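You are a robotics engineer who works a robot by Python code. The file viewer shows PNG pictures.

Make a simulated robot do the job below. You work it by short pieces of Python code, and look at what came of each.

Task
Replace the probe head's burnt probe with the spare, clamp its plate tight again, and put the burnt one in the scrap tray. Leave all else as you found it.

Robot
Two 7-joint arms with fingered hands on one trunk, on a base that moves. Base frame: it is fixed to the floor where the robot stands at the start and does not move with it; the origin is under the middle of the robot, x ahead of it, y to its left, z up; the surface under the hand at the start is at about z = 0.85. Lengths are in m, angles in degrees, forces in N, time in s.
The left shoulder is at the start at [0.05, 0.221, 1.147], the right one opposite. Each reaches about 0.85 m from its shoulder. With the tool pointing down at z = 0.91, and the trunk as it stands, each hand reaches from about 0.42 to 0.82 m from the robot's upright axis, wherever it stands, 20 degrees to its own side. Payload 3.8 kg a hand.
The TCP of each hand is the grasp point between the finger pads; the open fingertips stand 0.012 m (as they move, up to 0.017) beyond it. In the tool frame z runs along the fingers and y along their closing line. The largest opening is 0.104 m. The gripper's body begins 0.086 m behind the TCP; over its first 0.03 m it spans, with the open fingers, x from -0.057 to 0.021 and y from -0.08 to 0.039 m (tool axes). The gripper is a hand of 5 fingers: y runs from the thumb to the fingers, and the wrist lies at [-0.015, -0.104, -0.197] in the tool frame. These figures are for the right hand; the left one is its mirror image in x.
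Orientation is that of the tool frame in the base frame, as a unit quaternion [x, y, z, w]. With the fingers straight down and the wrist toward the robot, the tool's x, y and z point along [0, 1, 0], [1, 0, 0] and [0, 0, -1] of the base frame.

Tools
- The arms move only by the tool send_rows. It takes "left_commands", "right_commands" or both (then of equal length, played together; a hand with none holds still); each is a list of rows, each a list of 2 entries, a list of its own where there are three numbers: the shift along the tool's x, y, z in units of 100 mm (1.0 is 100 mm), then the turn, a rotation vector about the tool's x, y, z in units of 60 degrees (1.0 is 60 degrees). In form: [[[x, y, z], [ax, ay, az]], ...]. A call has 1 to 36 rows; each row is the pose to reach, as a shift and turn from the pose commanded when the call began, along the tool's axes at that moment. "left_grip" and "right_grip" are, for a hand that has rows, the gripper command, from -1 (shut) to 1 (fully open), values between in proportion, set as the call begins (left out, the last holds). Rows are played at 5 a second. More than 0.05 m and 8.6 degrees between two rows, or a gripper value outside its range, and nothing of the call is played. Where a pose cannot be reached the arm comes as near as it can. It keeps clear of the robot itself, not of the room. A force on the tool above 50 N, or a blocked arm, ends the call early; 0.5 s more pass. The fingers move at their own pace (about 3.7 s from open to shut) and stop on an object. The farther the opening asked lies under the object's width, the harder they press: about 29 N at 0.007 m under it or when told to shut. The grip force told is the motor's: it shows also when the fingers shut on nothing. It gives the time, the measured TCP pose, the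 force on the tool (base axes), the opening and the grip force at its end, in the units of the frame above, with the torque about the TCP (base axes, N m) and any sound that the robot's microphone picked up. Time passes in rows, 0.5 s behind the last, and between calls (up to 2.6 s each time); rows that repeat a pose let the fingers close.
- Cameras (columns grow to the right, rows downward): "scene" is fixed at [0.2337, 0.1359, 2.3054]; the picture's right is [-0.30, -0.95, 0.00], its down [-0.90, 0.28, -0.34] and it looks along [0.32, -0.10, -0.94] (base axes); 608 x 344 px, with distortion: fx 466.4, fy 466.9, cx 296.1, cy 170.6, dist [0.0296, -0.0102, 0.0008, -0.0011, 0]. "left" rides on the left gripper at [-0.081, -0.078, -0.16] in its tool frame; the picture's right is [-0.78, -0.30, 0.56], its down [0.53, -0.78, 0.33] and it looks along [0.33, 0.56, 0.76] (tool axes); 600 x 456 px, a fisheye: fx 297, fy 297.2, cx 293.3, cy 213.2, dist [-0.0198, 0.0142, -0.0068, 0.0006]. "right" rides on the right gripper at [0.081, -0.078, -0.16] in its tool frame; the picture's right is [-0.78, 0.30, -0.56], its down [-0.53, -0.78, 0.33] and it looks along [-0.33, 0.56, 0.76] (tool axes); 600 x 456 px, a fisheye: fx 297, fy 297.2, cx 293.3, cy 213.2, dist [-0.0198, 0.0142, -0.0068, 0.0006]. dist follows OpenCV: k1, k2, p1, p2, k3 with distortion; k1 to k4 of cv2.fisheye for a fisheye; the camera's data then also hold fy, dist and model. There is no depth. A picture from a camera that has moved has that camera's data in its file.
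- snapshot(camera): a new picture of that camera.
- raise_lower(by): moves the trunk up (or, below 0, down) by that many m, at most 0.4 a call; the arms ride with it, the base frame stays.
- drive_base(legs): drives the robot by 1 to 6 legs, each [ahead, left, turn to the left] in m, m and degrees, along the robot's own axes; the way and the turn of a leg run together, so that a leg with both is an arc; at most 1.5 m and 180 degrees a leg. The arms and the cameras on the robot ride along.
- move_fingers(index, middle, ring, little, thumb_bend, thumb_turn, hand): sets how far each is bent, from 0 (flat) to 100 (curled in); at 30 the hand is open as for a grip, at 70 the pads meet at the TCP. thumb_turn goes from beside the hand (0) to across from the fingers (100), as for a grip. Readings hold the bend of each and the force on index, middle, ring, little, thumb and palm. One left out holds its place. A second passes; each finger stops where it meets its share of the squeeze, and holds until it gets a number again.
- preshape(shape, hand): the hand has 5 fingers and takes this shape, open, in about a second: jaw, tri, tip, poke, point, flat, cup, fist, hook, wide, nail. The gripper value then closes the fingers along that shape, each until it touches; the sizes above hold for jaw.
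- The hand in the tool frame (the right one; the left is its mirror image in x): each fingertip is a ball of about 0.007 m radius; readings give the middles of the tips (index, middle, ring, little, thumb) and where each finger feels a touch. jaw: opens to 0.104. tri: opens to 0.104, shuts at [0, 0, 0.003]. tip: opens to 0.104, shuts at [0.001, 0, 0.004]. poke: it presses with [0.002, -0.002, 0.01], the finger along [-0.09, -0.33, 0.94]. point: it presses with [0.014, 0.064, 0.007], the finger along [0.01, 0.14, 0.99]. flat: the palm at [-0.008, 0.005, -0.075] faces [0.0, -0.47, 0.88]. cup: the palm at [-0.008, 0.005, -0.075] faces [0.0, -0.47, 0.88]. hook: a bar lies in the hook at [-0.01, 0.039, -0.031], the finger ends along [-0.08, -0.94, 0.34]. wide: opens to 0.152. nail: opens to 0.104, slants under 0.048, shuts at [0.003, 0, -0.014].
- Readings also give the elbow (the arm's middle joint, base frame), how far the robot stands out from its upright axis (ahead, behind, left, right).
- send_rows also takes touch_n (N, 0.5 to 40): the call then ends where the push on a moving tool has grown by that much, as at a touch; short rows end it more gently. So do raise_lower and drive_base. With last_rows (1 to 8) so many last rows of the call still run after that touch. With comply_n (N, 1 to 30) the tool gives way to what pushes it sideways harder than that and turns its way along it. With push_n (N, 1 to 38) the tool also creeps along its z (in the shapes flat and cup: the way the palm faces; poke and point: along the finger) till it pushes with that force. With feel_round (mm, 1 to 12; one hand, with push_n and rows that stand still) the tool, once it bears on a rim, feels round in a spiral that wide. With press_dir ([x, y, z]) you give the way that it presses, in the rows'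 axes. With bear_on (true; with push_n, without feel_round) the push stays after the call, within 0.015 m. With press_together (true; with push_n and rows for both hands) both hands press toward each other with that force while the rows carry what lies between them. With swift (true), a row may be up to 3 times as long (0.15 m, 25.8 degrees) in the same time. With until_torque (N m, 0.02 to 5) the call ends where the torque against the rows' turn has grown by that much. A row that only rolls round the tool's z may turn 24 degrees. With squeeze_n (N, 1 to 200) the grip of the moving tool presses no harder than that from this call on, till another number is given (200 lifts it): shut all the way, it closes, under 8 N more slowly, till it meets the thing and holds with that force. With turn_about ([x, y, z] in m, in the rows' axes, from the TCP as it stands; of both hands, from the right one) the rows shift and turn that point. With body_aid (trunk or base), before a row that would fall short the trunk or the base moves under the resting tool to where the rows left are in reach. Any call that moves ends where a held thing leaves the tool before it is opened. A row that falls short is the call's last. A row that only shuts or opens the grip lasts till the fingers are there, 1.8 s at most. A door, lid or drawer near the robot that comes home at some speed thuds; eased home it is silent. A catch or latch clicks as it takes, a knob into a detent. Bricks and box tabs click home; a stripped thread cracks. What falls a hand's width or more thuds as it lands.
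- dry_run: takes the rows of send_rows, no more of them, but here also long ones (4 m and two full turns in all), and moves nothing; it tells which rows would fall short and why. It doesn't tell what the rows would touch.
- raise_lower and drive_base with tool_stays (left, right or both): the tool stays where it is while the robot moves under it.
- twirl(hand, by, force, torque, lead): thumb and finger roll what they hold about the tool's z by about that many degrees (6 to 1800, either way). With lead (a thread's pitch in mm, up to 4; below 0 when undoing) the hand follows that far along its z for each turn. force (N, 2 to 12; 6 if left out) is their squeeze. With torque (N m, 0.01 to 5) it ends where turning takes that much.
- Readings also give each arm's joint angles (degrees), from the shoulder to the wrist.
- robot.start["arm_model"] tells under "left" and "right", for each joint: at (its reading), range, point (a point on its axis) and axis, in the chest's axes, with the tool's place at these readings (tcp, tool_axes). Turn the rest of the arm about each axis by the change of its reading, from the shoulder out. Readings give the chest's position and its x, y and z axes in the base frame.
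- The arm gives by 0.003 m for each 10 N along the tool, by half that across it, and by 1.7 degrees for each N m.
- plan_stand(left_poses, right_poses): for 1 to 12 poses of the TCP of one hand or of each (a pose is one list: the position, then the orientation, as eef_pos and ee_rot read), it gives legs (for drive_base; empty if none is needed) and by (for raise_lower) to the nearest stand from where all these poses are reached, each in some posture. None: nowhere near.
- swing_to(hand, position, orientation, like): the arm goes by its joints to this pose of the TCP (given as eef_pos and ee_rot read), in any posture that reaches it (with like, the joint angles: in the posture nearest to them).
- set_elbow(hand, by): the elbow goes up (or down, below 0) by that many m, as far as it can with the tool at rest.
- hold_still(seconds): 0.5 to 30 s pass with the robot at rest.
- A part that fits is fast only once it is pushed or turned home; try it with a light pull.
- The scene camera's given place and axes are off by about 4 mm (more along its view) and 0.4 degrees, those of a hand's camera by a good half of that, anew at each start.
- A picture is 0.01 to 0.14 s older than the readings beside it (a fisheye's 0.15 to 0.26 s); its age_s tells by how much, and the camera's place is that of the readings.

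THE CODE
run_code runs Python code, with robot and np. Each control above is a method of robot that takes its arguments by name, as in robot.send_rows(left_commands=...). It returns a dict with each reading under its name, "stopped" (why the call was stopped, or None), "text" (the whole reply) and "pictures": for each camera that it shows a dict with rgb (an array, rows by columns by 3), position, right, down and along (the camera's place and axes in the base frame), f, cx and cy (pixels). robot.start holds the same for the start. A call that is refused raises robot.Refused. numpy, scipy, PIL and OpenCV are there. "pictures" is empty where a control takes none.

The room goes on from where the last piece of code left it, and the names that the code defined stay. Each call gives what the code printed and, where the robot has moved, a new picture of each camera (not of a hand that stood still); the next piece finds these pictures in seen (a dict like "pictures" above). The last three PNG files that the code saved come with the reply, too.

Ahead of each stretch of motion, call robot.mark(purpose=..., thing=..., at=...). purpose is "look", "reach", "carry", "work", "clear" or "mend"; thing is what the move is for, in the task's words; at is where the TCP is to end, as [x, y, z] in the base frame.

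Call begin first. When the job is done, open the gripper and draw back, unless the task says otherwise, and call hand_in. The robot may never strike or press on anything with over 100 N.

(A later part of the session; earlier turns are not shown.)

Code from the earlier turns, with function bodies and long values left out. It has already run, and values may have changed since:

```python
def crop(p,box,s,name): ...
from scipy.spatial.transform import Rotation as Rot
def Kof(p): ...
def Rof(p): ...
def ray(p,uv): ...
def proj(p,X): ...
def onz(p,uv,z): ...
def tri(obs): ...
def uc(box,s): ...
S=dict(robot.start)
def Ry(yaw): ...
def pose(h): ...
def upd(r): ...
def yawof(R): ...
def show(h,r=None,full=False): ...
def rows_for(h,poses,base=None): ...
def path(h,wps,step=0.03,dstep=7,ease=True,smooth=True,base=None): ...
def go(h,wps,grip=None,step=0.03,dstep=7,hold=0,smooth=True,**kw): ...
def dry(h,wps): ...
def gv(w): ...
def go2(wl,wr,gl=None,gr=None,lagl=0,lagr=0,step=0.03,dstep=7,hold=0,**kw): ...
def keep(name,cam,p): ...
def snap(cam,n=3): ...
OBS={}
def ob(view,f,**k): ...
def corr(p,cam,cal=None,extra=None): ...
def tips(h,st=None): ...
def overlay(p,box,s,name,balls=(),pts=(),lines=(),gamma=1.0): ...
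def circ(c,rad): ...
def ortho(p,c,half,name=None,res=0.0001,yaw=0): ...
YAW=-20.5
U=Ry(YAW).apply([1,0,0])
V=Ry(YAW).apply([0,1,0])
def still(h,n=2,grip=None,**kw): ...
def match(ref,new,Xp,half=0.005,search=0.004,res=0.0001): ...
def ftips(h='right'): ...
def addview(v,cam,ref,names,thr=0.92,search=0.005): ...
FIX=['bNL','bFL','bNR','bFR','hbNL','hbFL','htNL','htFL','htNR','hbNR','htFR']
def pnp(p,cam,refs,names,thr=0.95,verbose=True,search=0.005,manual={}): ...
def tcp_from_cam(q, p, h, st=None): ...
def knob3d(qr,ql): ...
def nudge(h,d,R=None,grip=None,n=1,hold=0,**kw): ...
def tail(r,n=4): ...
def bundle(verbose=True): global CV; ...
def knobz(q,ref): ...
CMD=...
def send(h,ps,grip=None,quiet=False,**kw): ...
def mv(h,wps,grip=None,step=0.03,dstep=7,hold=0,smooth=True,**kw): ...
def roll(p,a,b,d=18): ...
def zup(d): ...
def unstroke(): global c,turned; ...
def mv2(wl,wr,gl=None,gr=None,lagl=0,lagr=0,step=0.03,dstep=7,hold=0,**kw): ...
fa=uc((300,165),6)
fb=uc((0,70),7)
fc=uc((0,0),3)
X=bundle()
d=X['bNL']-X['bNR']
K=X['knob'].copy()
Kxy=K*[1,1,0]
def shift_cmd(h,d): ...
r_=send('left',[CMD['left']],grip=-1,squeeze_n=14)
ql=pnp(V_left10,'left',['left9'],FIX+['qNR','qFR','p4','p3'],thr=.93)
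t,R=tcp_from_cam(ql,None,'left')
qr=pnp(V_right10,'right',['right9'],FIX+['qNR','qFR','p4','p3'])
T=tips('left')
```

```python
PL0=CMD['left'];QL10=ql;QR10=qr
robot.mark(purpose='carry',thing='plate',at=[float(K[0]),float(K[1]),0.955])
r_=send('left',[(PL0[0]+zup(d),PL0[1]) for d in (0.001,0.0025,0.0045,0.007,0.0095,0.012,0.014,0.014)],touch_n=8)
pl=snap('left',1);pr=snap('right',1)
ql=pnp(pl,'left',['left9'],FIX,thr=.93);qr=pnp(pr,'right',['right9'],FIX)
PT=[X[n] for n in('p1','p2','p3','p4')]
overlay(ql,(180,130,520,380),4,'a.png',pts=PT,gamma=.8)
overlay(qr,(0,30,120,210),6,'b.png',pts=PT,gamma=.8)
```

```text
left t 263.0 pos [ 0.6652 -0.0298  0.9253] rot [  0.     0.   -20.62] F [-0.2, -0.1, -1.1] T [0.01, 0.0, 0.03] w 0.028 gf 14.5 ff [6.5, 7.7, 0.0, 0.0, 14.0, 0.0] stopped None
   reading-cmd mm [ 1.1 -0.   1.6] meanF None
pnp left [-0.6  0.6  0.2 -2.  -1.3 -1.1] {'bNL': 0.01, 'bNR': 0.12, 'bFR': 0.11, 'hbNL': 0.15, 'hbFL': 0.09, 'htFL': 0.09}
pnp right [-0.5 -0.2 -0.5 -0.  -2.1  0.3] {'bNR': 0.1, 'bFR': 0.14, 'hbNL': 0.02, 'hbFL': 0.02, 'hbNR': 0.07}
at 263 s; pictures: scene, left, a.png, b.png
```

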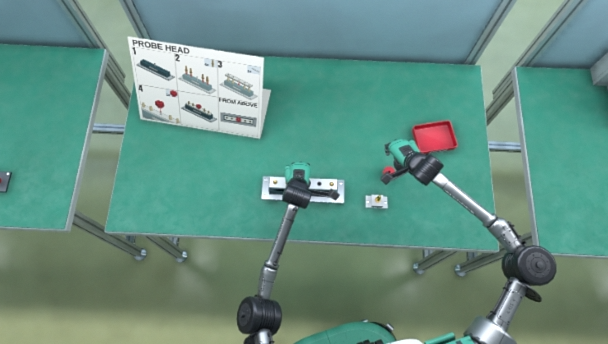

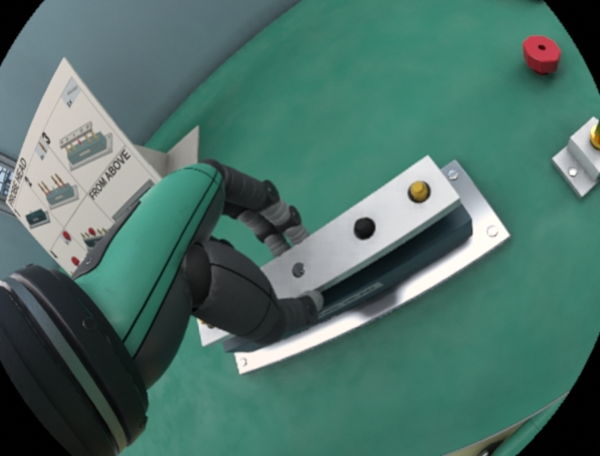

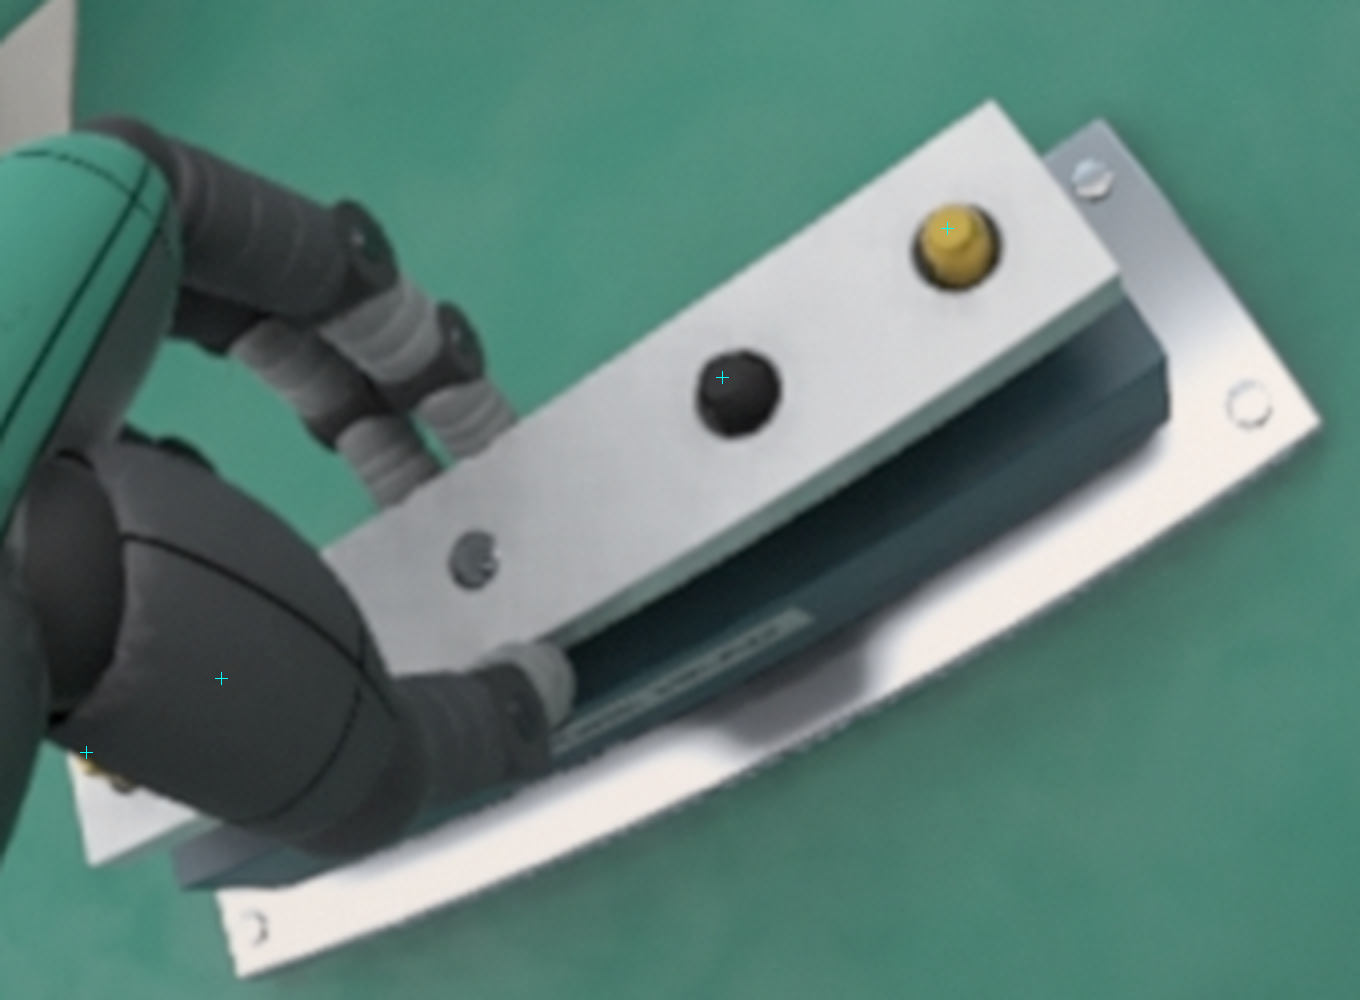

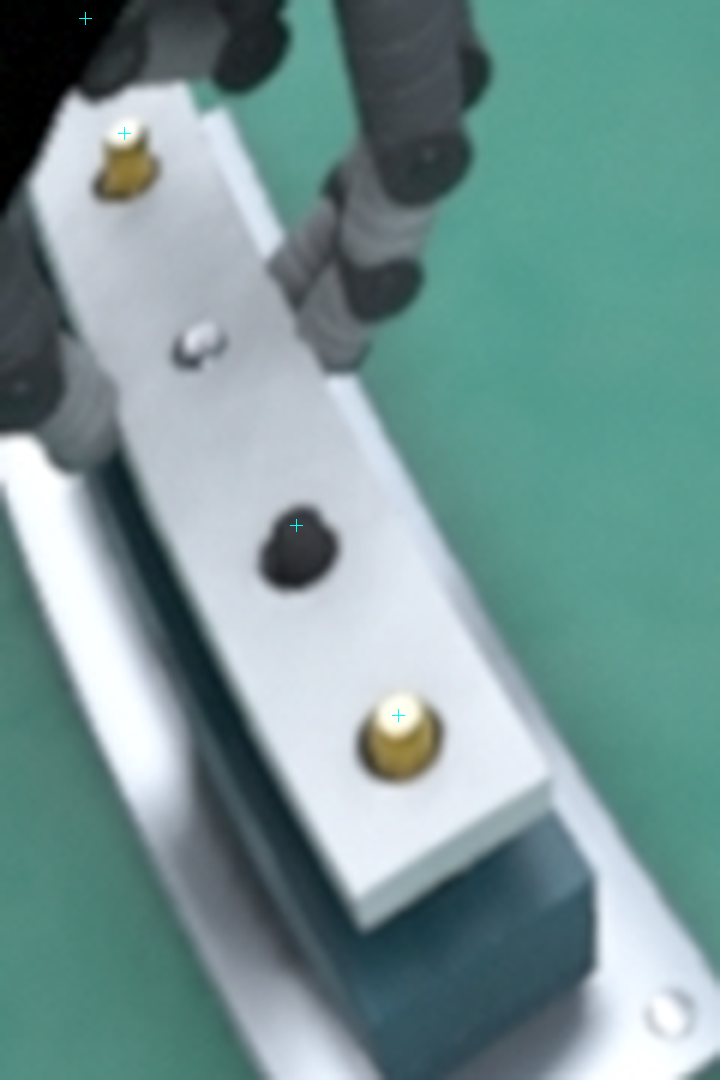

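```python
def send2(a,b,gl=None,gr=None,hold=0,**kw):
    a=list(a);b=list(b)
    n=max(len(a),len(b))+hold; a+=[a[-1]]*(n-len(a)); b+=[b[-1]]*(n-len(b))
    k=dict(left_commands=rows_for('left',a,CMD['left']),right_commands=rows_for('right',b,CMD['right']))
    if gl is not None:k['left_grip']=gl
    if gr is not None:k['right_grip']=gr
    r=upd(robot.send_rows(**k,**kw));CMD['left']=a[-1];CMD['right']=b[-1]
    for h in('left','right'):
        if r['stopped']: CMD[h]=pose(h)
        show(h);print('   reading-cmd mm',((pose(h)[0]-CMD[h][0])*1000).round(1))
    return r
LW=Kxy+0.23*U-0.07*V+zup(0.99)
P3=X['p3']*[1,1,0]
robot.mark(purpose='carry',thing='plate',at=list(map(float,LW)))
a=[(PL0[0]+zup(d),PL0[1]) for d in (0.017,0.021,0.026,0.031,0.037,0.044)]
a+=path('left',[(PL0[0]+zup(0.075),PL0[1]),(LW,PL0[1])],step=0.025,base=a[-1])
r_=send('left',a)
robot.mark(purpose='reach',thing='burnt probe',at=list(map(float,P3+zup(0.96))))
r_=mv('right',[(P3+zup(0.985)-0.02*U,Ry(YAW)),(P3+zup(0.96),Ry(YAW))],grip=gv(0.03),hold=1)
show('left')
for c_ in('right','left'): keep(c_+'11',c_,snap(c_,1))
ql=pnp(V_left11,'left',['left1','left9'],FIX);qr=pnp(V_right11,'right',['right1','right2'],FIX)
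t,R=tcp_from_cam(qr,None,'right');print(t,yawof(R),CMD['right'][0])
overlay(qr,(70,140,330,350),5,'a.png',pts=PT,gamma=.8)
overlay(ql,(420,0,600,220),5,'b.png',pts=PT,gamma=.8)
```

```text
left t 267.2 pos [0.6788 0.2102 0.9916] rot [ -0.08  -0.08 -20.68] F [0.4, 0.3, 0.2] T [-0.02, -0.01, 0.01] w 0.0275 gf 13.8 ff [5.9, 7.3, 0.0, 0.0, 13.1, 0.1] stopped None
   reading-cmd mm [-0.3  0.   1.6] meanF None
right t 269.8 pos [ 0.6453 -0.0758  0.9582] rot [  0.16   0.   -20.2 ] F [0.0, 0.1, 0.4] T [0.0, 0.02, 0.02] w 0.0301 gf 0.1 ff [0.0, 0.0, 0.0, 0.0, 0.1, 0.0] stopped None
   reading-cmd mm [-1.   0.9 -1.8] meanF None
left t 269.8 pos [0.6787 0.2101 0.9916] rot [  0.     0.   -20.62] F [0.5, 0.5, -1.0] T [-0.03, 0.0, 0.03] w 0.0275 gf 14.4 ff [5.9, 7.3, 0.0, 0.1, 13.2, 0.1] stopped None
pnp left [ 0.4  0.2 -0.1 -0.6  1.4  0.5] {'bFL': 0.04}
pnp right [ 1.5 -0.  -0.8 -0.2  1.8  1.3] {'bNL': 0.24, 'bFL': 0.32, 'bNR': 0.21, 'hbNL': 0.13, 'hbFL': 0.25, 'htNL': 0.29, 'htFL': 0.09, 'htNR': 0.02, 'hbNR': 0.25, 'htFR': 0.11}
[ 0.6453 -0.0769  0.9588] [  0.0341  -0.0114 -20.2826] [ 0.6463 -0.0767  0.96  ]
at 270 s; pictures: scene, right, left, a.png, b.png
```

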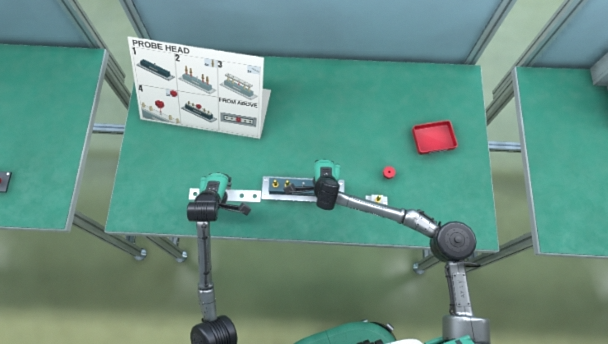

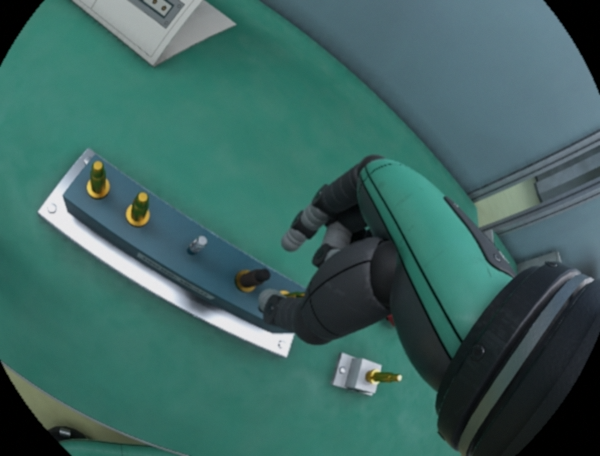

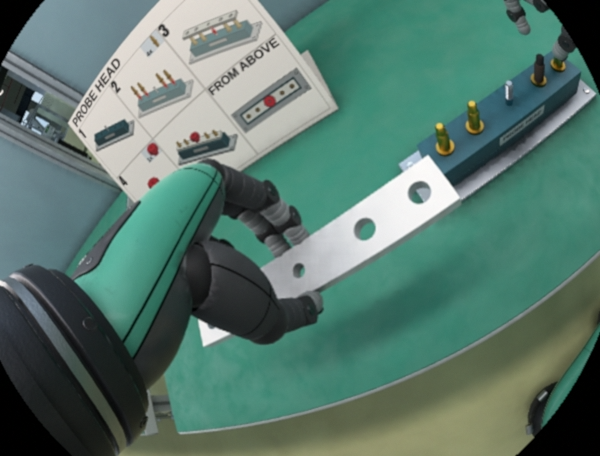

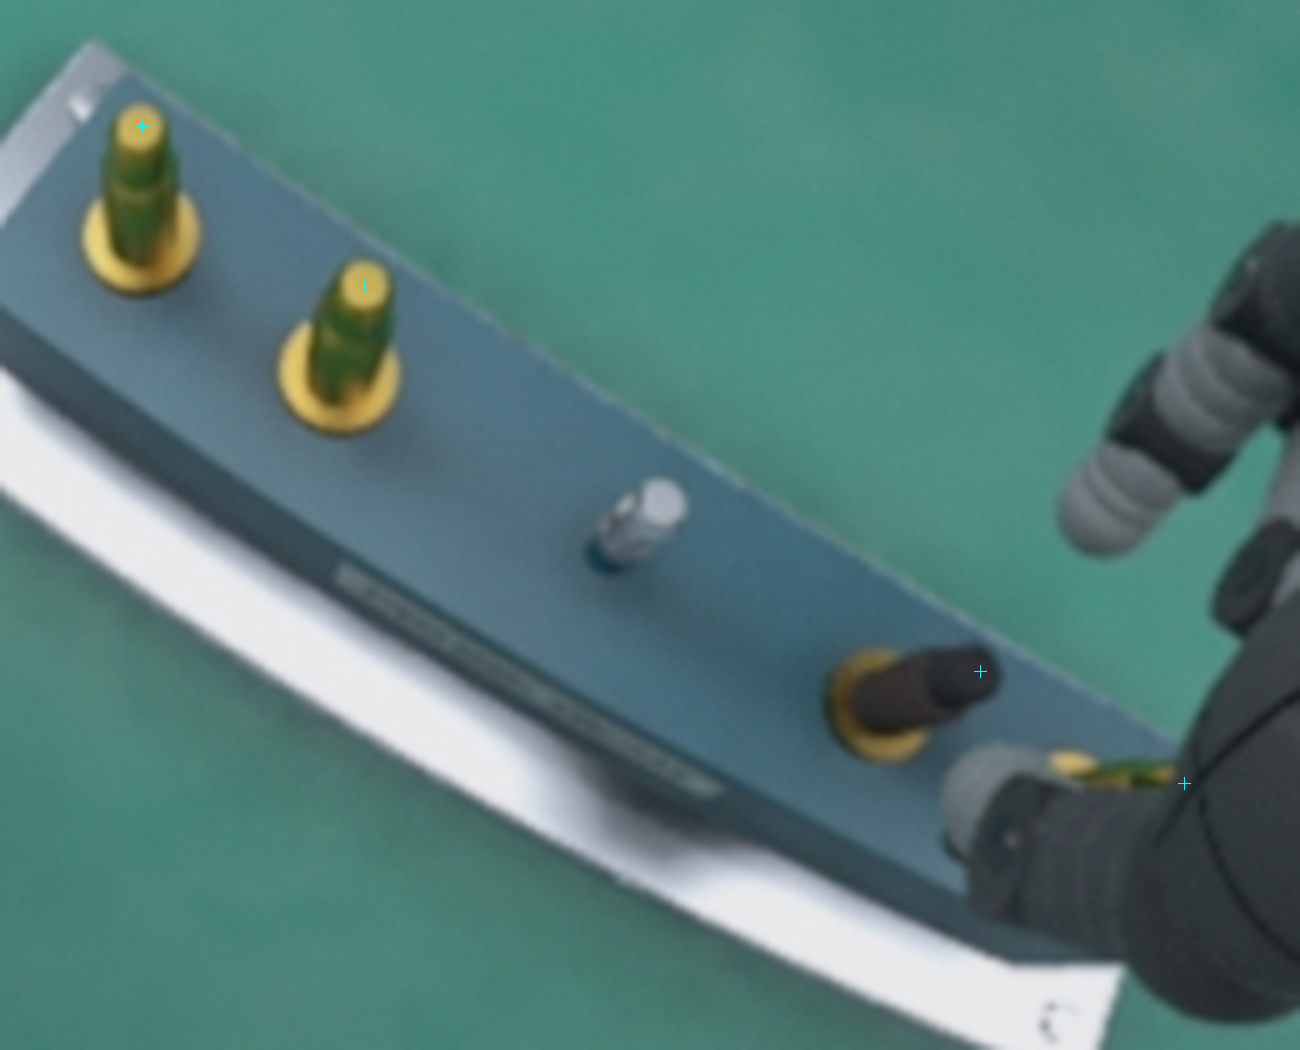

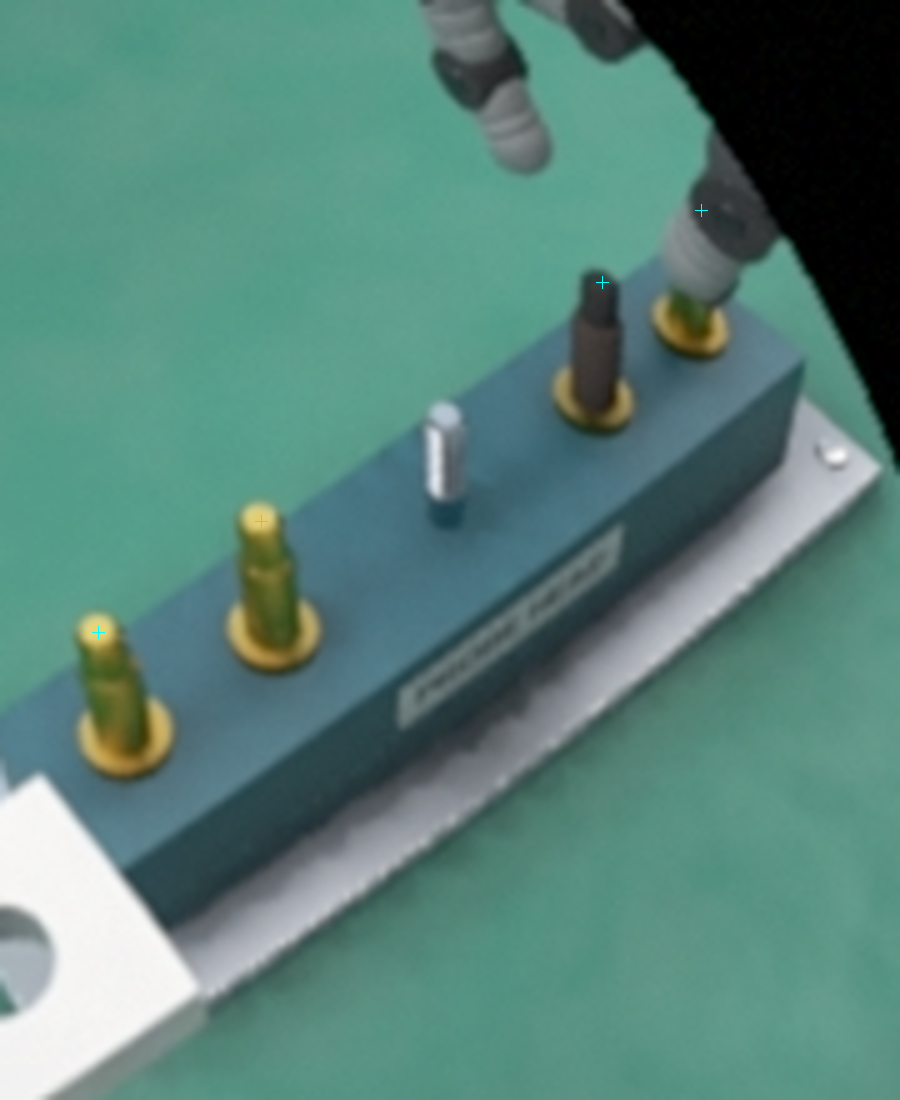

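```python
fa=uc((70,140),5);fb=uc((420,0),5)
addview('right11','right','right1',['bNL','bFL','bNR','hbNL','hbFL','htNL','htFL','htNR','htFR','sp'])
ob('right11',fa,p1=(140,127),p2=(364,285),stud=(663,500),p3=(977,671))
ob('left11',fb,p1=(98,632),p2=(260,520),stud=(444,416),p3=(599,283),bNR=(881,468),ktNR=(804,358),blkNRbot=(783,462))
X=bundle(False);print({k:X[k] for k in('p3','stud','sp','knob')})
print(tcp_from_cam(CV['right11'],None,'right')[0])
shift_cmd('right',[-0.0008,0.0001,-0.0014])
P3=X['p3']*[1,1,0];G3=P3-0.0007*U+zup(0.9205)
robot.mark(purpose='reach',thing='burnt probe',at=list(map(float,G3)))
mv('right',[(G3,Ry(YAW))],grip=gv(0.022),step=0.012)
r_=send('right',[CMD['right']],grip=-1,squeeze_n=9);ftips()
keep('right12','right',snap('right',1));keep('left12','left',snap('left',1))
HEAD=FIX+['p1','p2','stud','ktNR','blkNRbot']
qr=pnp(V_right12,'right',['right11'],HEAD);ql=pnp(V_left12,'left',['left11'],HEAD)
print(tcp_from_cam(qr,None,'right')[0],G3)
T=tips('right');overlay(qr,(230,200,340,340),7,'a.png',[(T[i],.007) for i in(0,4)],pts=[X['p3']],gamma=.7)
overlay(ql,(490,10,590,110),9,'b.png',[(T[i],.007) for i in(0,4)],pts=[X['p3']],gamma=.7)
```

```text
right11 bNL [-0.3  0.7] 0.998
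right11 bFL [-0.9  1.2] 0.989
right11 bNR [0.6 2.4] 0.997
right11 hbNL [0.8 2.4] 0.997
right11 hbFL [0.5 2.3] 0.992
right11 htNL [0.6 2.4] 0.995
right11 htFL [0.4 2.8] 0.997
right11 htNR [1.  2.9] 0.991
right11 htFR [0.9 3.3] 0.995
right11 sp [1.  3.2] 0.993
{'p3': array([ 0.647 , -0.0767,  0.9333]), 'stud': array([ 0.6644, -0.0299,  0.9268]), 'sp': array([ 0.5526, -0.2441,  0.9198]), 'knob': array([ 0.6645, -0.0299,  0.9393])}
[ 0.6454 -0.0768  0.9586]
right t 271.2 pos [ 0.6487 -0.0763  0.9202] rot [  0.16   0.   -20.2 ] F [-0.5, -0.1, 0.0] T [0.02, 0.03, 0.01] w 0.0213 gf 0.1 ff [0.1, 0.0, 0.0, 0.0, 0.1, 0.1] stopped None
   reading-cmd mm [ 2.   1.1 -0.3] meanF None
right t 272.7 pos [ 0.649  -0.0765  0.9203] rot [  0.16   0.   -20.2 ] F [0.8, -1.0, 0.7] T [0.0, 0.0, -0.03] w 0.0086 gf 9.2 ff [8.2, 0.0, 0.1, 0.0, 7.6, 0.0] stopped None
   reading-cmd mm [ 2.3  0.9 -0.2] meanF [0.4, -0.05, -0.1]
   tips [0.8 8.7 3.3] [ -0.1 -12.3   1.2] touch [[-0.0008, 0.0046, 0.0038], None, None, None, [0.0, -0.0067, 0.0018]]
pnp right [0.2 0.7 0.7 2.4 0.7 1.6] {'bNL': 0.09, 'bFL': 0.1, 'bNR': 0.08, 'hbNL': 0.14, 'hbFL': 0.33, 'htNL': 0.18, 'htFL': 0.15, 'htNR': 0.16, 'htFR': 0.18, 'p2': 0.18, 'stud': 0.22}
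pnp left [ 0.5  0.5 -0.3 -0.4  0.9  0.9] {'p1': 0.07, 'p2': 0.04, 'stud': 0.11, 'ktNR': 0.07, 'blkNRbot': 0.08}
[ 0.6468 -0.0768  0.9203] [ 0.6467 -0.0774  0.9205]
at 273 s; pictures: scene, right, a.png, b.png
```

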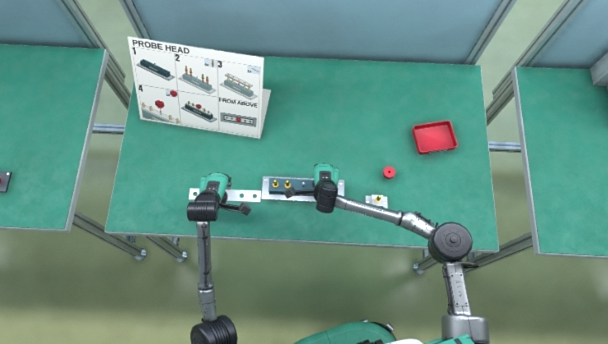

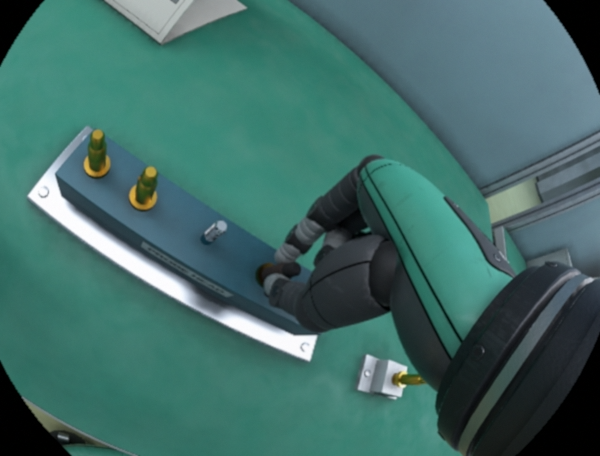

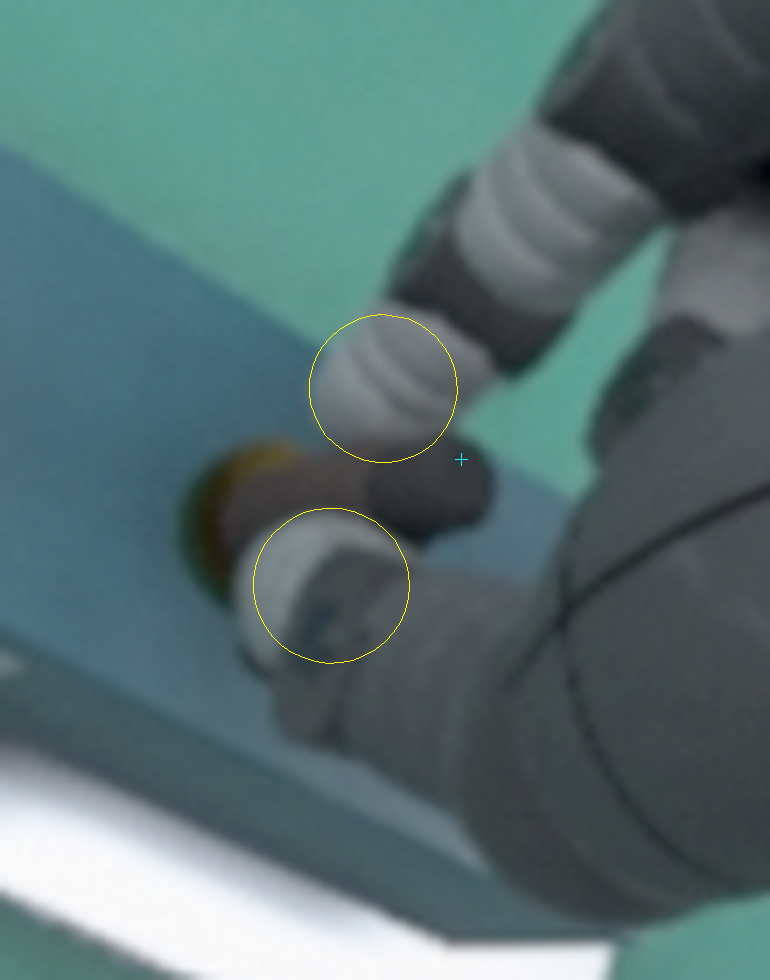

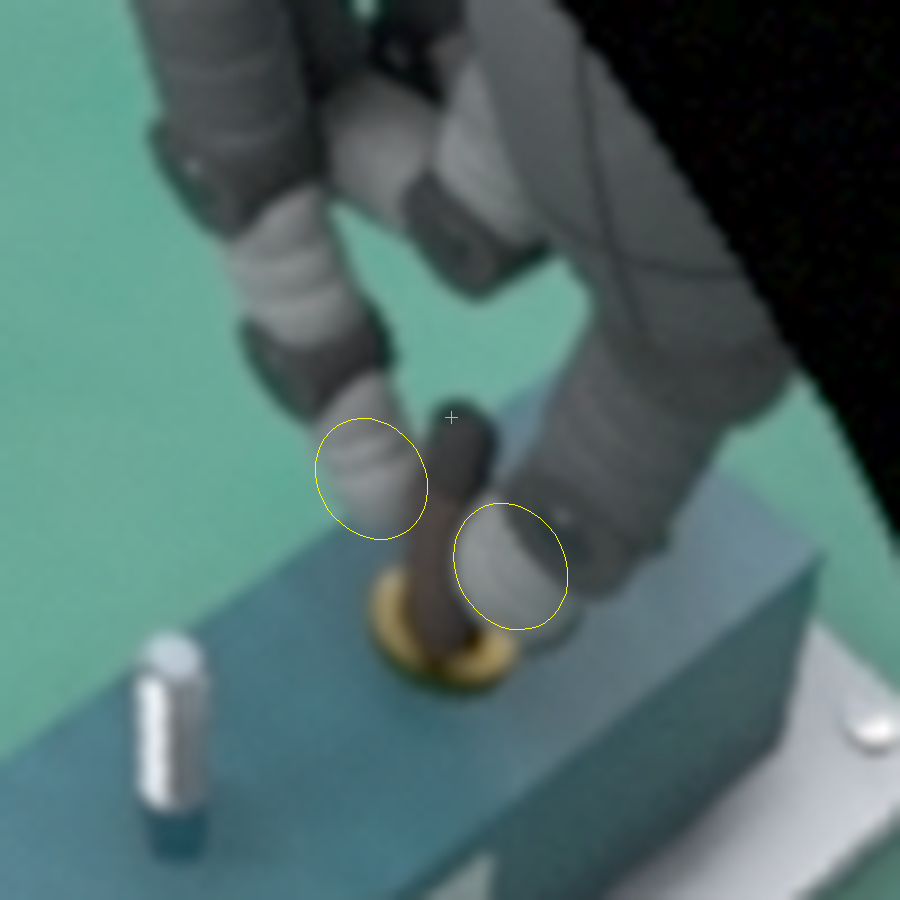

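```python
Q12=(qr,ql)
tr=[onz(CV['scene0'],uv,0.878) for uv in [(413,126),(450,121),(458,147),(418,153)]];TRAY=np.mean(tr,0)*[1,1,0];print(np.array(tr),TRAY)
robot.mark(purpose='carry',thing='burnt probe',at=list(map(float,G3+zup(0.045))))
g=G3+0.0007*V
r_=send('right',[(g+zup(d),Ry(YAW)) for d in (0.002,0.005,0.009,0.014,0.019,0.024,0.03,0.037,0.045,0.045)],touch_n=8);ftips()
keep('right13','right',snap('right',1));keep('left13','left',snap('left',1))
qr=pnp(V_right13,'right',['right11'],HEAD);ql=pnp(V_left13,'left',['left11'],HEAD)
print(tcp_from_cam(qr,None,'right')[0],CMD['right'][0])
ax=[P3+zup(z) for z in(0.8975,0.9015+.045,0.9335+.045)]
overlay(qr,(200,200,340,340),7,'a.png',pts=ax,gamma=.7)
overlay(ql,(490,0,590,100),9,'b.png',pts=ax,gamma=.7)
overlay(corr(V_scene9,'scene'),(370,105,480,215),8,'c.png',pts=tr)
```

```text
[[ 0.7583 -0.4526  0.878 ]
 [ 0.7375 -0.579   0.878 ]
 [ 0.6418 -0.565   0.878 ]
 [ 0.6622 -0.4304  0.878 ]] [ 0.7    -0.5067  0.    ]
right t 275.1 pos [ 0.6473 -0.0774  0.9655] rot [  0.16   0.   -20.2 ] F [0.1, -0.1, -0.4] T [0.0, 0.0, 0.0] w 0.008 gf 8.8 ff [8.0, 0.1, 0.0, 0.1, 7.8, 0.0] stopped None
   reading-cmd mm [-0.1  0.2  0. ] meanF None
   tips [0.8 8.7 3.3] [ -0.1 -12.3   1.2] touch [[0.0003, 0.0049, 0.0033], None, None, None, [-0.0008, -0.0077, 0.0028]]
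pnp right [-1.3  0.   1.5  1.1 -1.   3. ] {'bNL': 0.07, 'bFL': 0.12, 'bNR': 0.01, 'hbNL': 0.34, 'hbFL': 0.25, 'htNL': 0.07, 'htFL': 0.18, 'htNR': 0.11, 'htFR': 0.07, 'p1': 0.16, 'p2': 0.12}
pnp left [ 0.5  0.3 -0.2 -0.5  1.   1.6] {'p1': 0.02, 'p2': 0.01, 'stud': 0.01, 'ktNR': 0.08, 'blkNRbot': 0.09}
[ 0.6474 -0.0778  0.9618] [ 0.6474 -0.0776  0.9655]
at 275 s; pictures: scene, right, a.png, b.png, c.png
```

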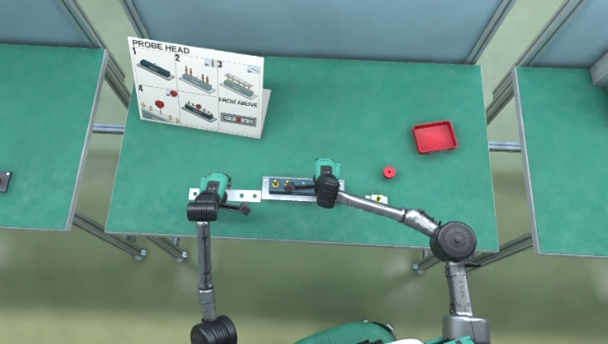

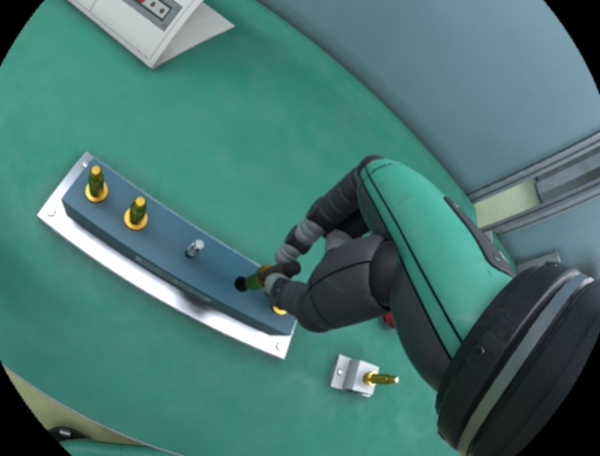

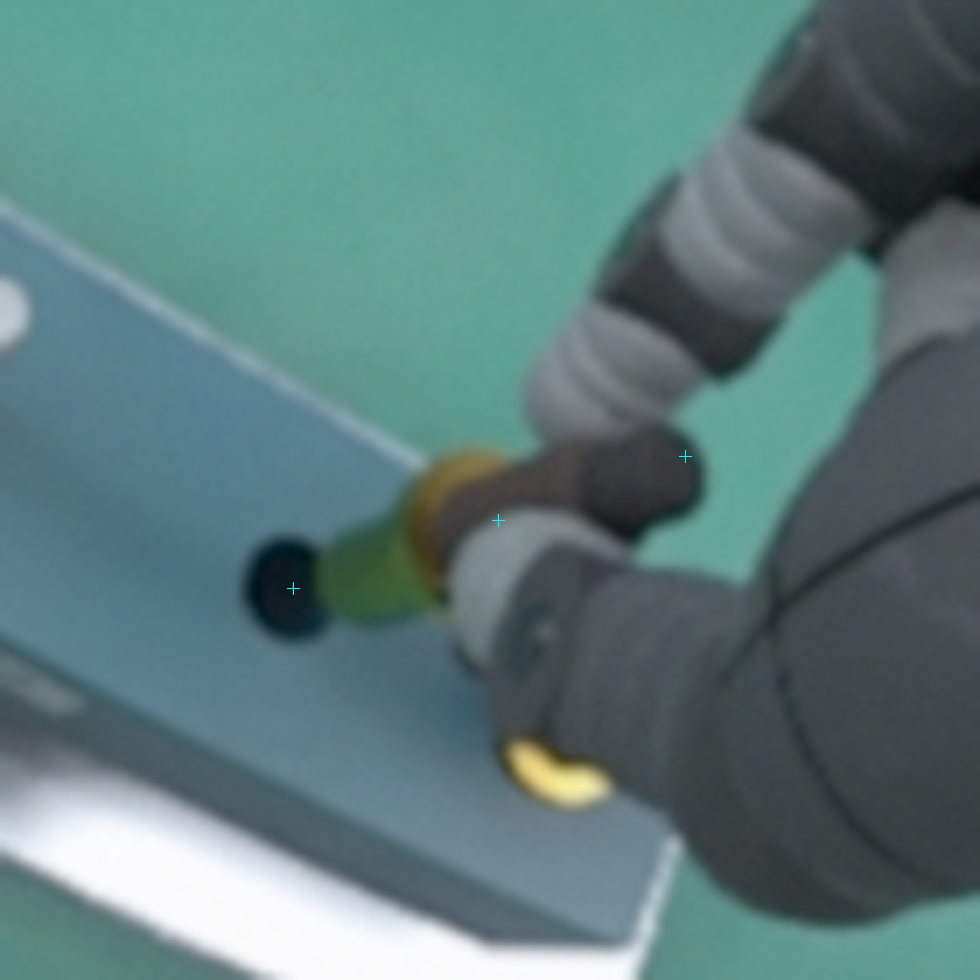

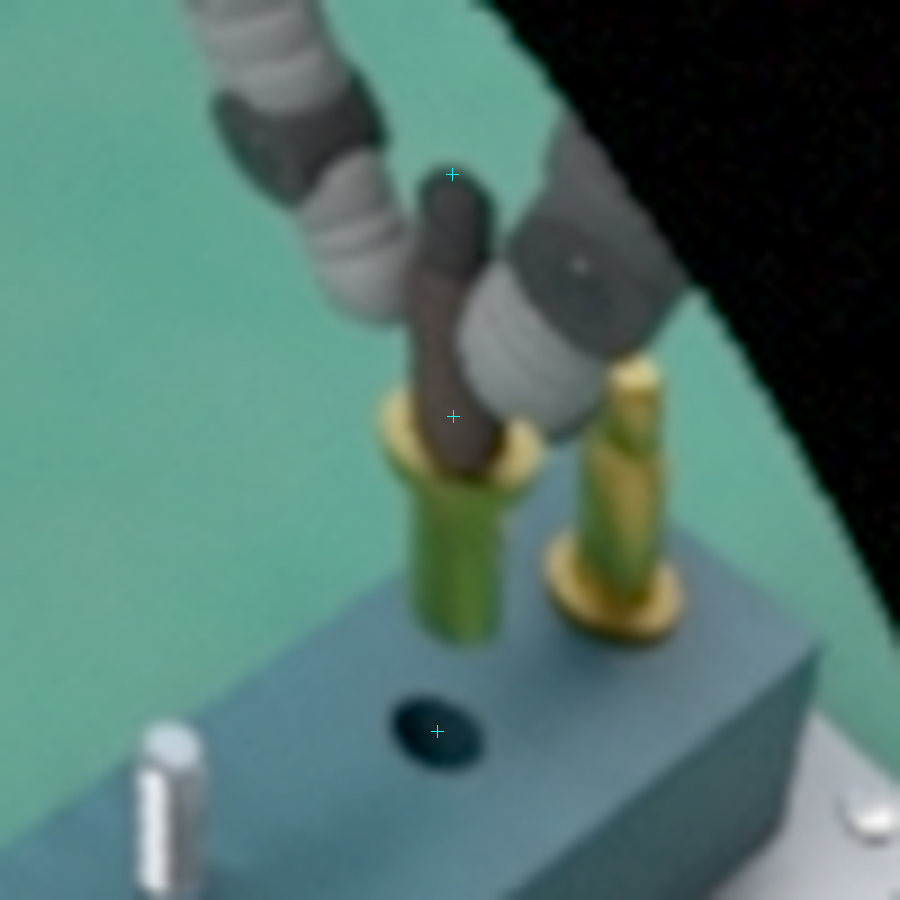

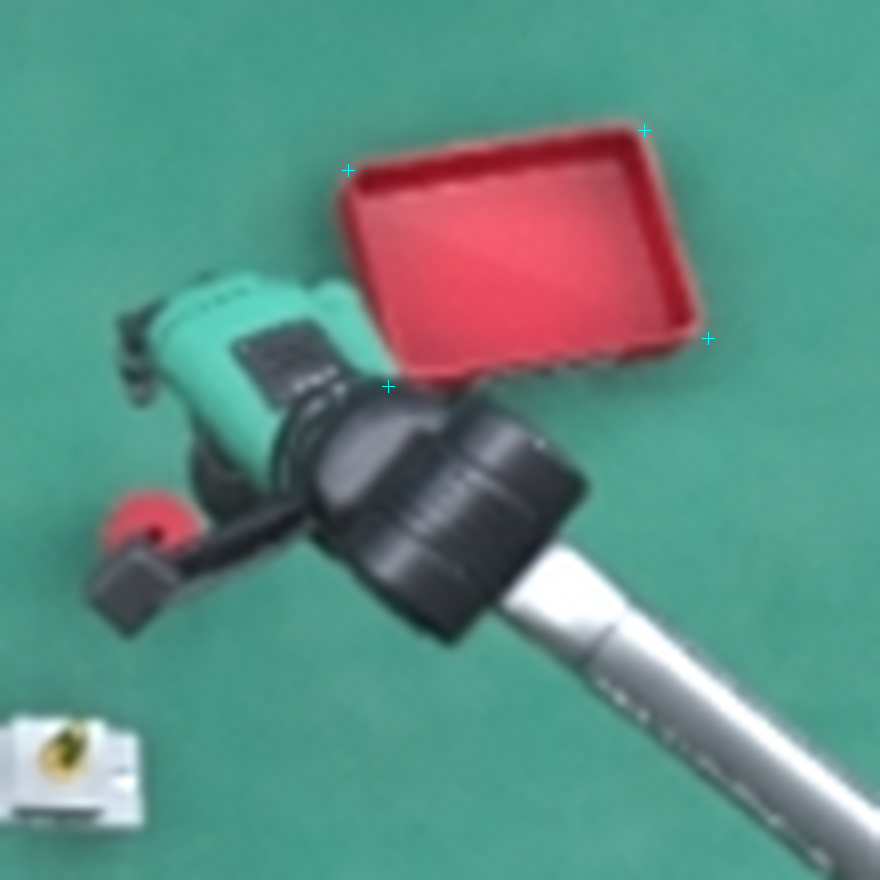

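```python
dirT=Ry(-9).apply([1,0,0])
RT=Ry(-9)*Rot.from_rotvec([0,-40,0],degrees=True);print(RT.apply([0,0,1]))
TT=np.array([0.70,-0.505,0])+0.003*dirT
w=[(P3+zup(1.005),Ry(YAW)),(P3+zup(1.015)-0.06*U,Ry(YAW)),(TT+zup(0.985)+0.04*dirT,RT),(TT+zup(0.94),RT),(TT+zup(0.908),RT)]
d=robot.dry_run(right_commands=rows_for('right',w+[(TT+zup(0.888),RT)],CMD['right']));print(d['text'])
if 'every row is in reach' in d['text']:
    robot.mark(purpose='carry',thing='burnt probe',at=list(map(float,TT+zup(0.895))))
    r_=mv('right',w,step=0.03)
    if not r_['stopped']:
        r_=send('right',[(TT+zup(z),RT) for z in np.arange(0.906,0.887,-0.002)],touch_n=1.5)
    pr=snap('right',1);overlay(corr(pr,'right'),(150,130,400,400),4,'a.png',gamma=.8)
```

```text
[-0.1006 -0.6349 -0.766 ]
every row is in reach
right fingertips at the last pose, as now bent (base frame): [[0.71, -0.505, 0.885], [0.704, -0.47, 0.939], [0.701, -0.478, 0.956], [0.698, -0.484, 0.966], [0.689, -0.501, 0.887]]
right t 279.7 pos [ 0.6999 -0.5032  0.9082] rot [-40.     3.06  -8.78] F [0.0, -0.3, -0.7] T [-0.01, 0.0, -0.02] w 0.0084 gf 8.9 ff [7.7, 0.1, 0.0, 0.0, 7.6, 0.0] stopped None
   reading-cmd mm [-0.6 -1.2  0.2] meanF None
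right t 282.0 pos [ 0.7012 -0.5001  0.8896] rot [-39.97   2.9   -8.69] F [0.0, -0.1, 0.9] T [-0.01, 0.03, -0.01] w 0.0084 gf 9.0 ff [7.9, 0.0, 0.0, 0.0, 7.8, 0.0] stopped None
   reading-cmd mm [0.7 1.9 1.6] meanF None
at 282 s; pictures: scene, right, a.png
```

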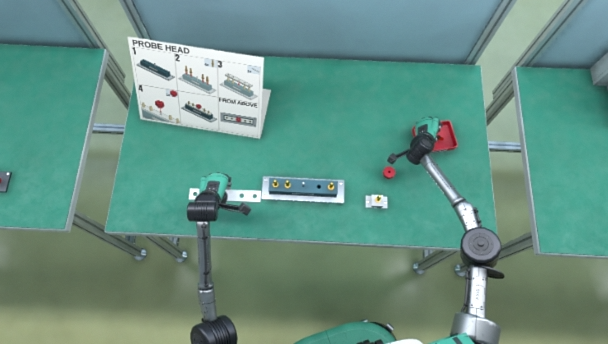

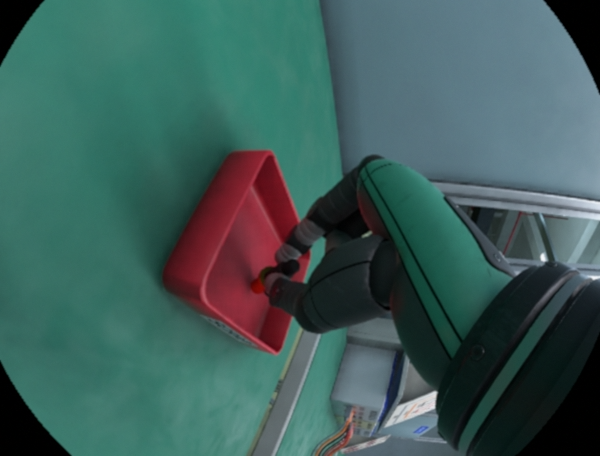

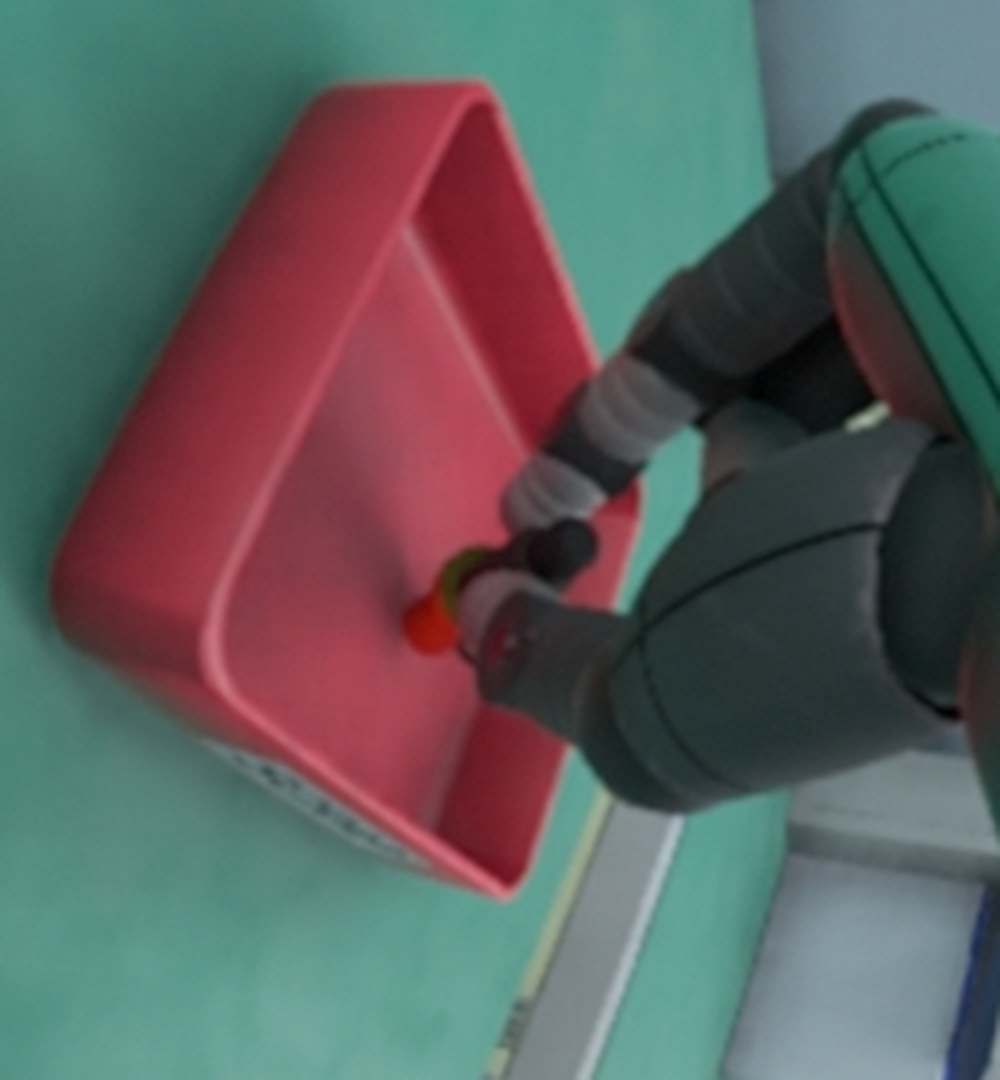

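```python
robot.mark(purpose='clear',thing='burnt probe',at=list(map(float,TT+zup(0.96))))
r_=send('right',[CMD['right']],grip=gv(0.026));tail(r_)
SP=X['sp']*[1,1,0]
robot.mark(purpose='reach',thing='spare probe',at=list(map(float,SP+zup(0.945))))
r_=mv('right',[(TT+zup(0.96),RT),(SP+zup(0.985)-0.02*U,Ry(YAW)),(SP+zup(0.945),Ry(YAW))],hold=1);tail(r_)
keep('right14','right',snap('right',1))
qr=pnp(V_right14,'right',['right8','right9','right11'],FIX+['p4'],thr=.93)
print(tcp_from_cam(qr,None,'right')[0],CMD['right'][0])
overlay(qr,(190,210,330,350),7,'a.png',pts=[X['sp']],lines=[circ(SP+zup(0.8877),0.009)],gamma=.8)
overlay(corr(snap('scene',1),'scene'),(370,105,480,215),8,'c.png',pts=tr)
```

```text
right t 283.5 pos [ 0.7011 -0.5005  0.8895] rot [-39.97   3.06  -8.69] F [-0.4, -0.9, -0.3] T [0.0, 0.02, 0.03] w 0.0229 gf 0.1 ff [0.0, 0.1, 0.1, 0.1, 0.0, 0.1] stopped None
   reading-cmd mm [0.6 1.5 1.5] meanF [0.3, 0.11, 0.17]
right joints allow a turn about the tool's z of: [40.0, -10.0]
right t 287.0 pos [ 0.5541 -0.2451  0.9456] rot [  0.     0.   -20.52] F [-0.3, -0.1, 0.4] T [-0.04, 0.01, 0.02] w 0.0231 gf 0.0 ff [0.0, 0.1, 0.0, 0.0, 0.0, 0.1] stopped None
   reading-cmd mm [ 1.5 -1.   0.6] meanF None
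right joints allow a turn about the tool's z of: [300.0, -50.0]
pnp right [ 0.2  0.  -0.6 -1.8  1.5 -5.1] {'bNR': 0.27, 'bFR': 0.42, 'hbNL': 0.37, 'hbFL': 0.44, 'htNL': 1.32, 'htFL': 0.33, 'hbNR': 0.46}
[ 0.5533 -0.2454  0.9459] [ 0.5526 -0.2441  0.945 ]
at 287 s; pictures: scene, right, a.png, c.png
```

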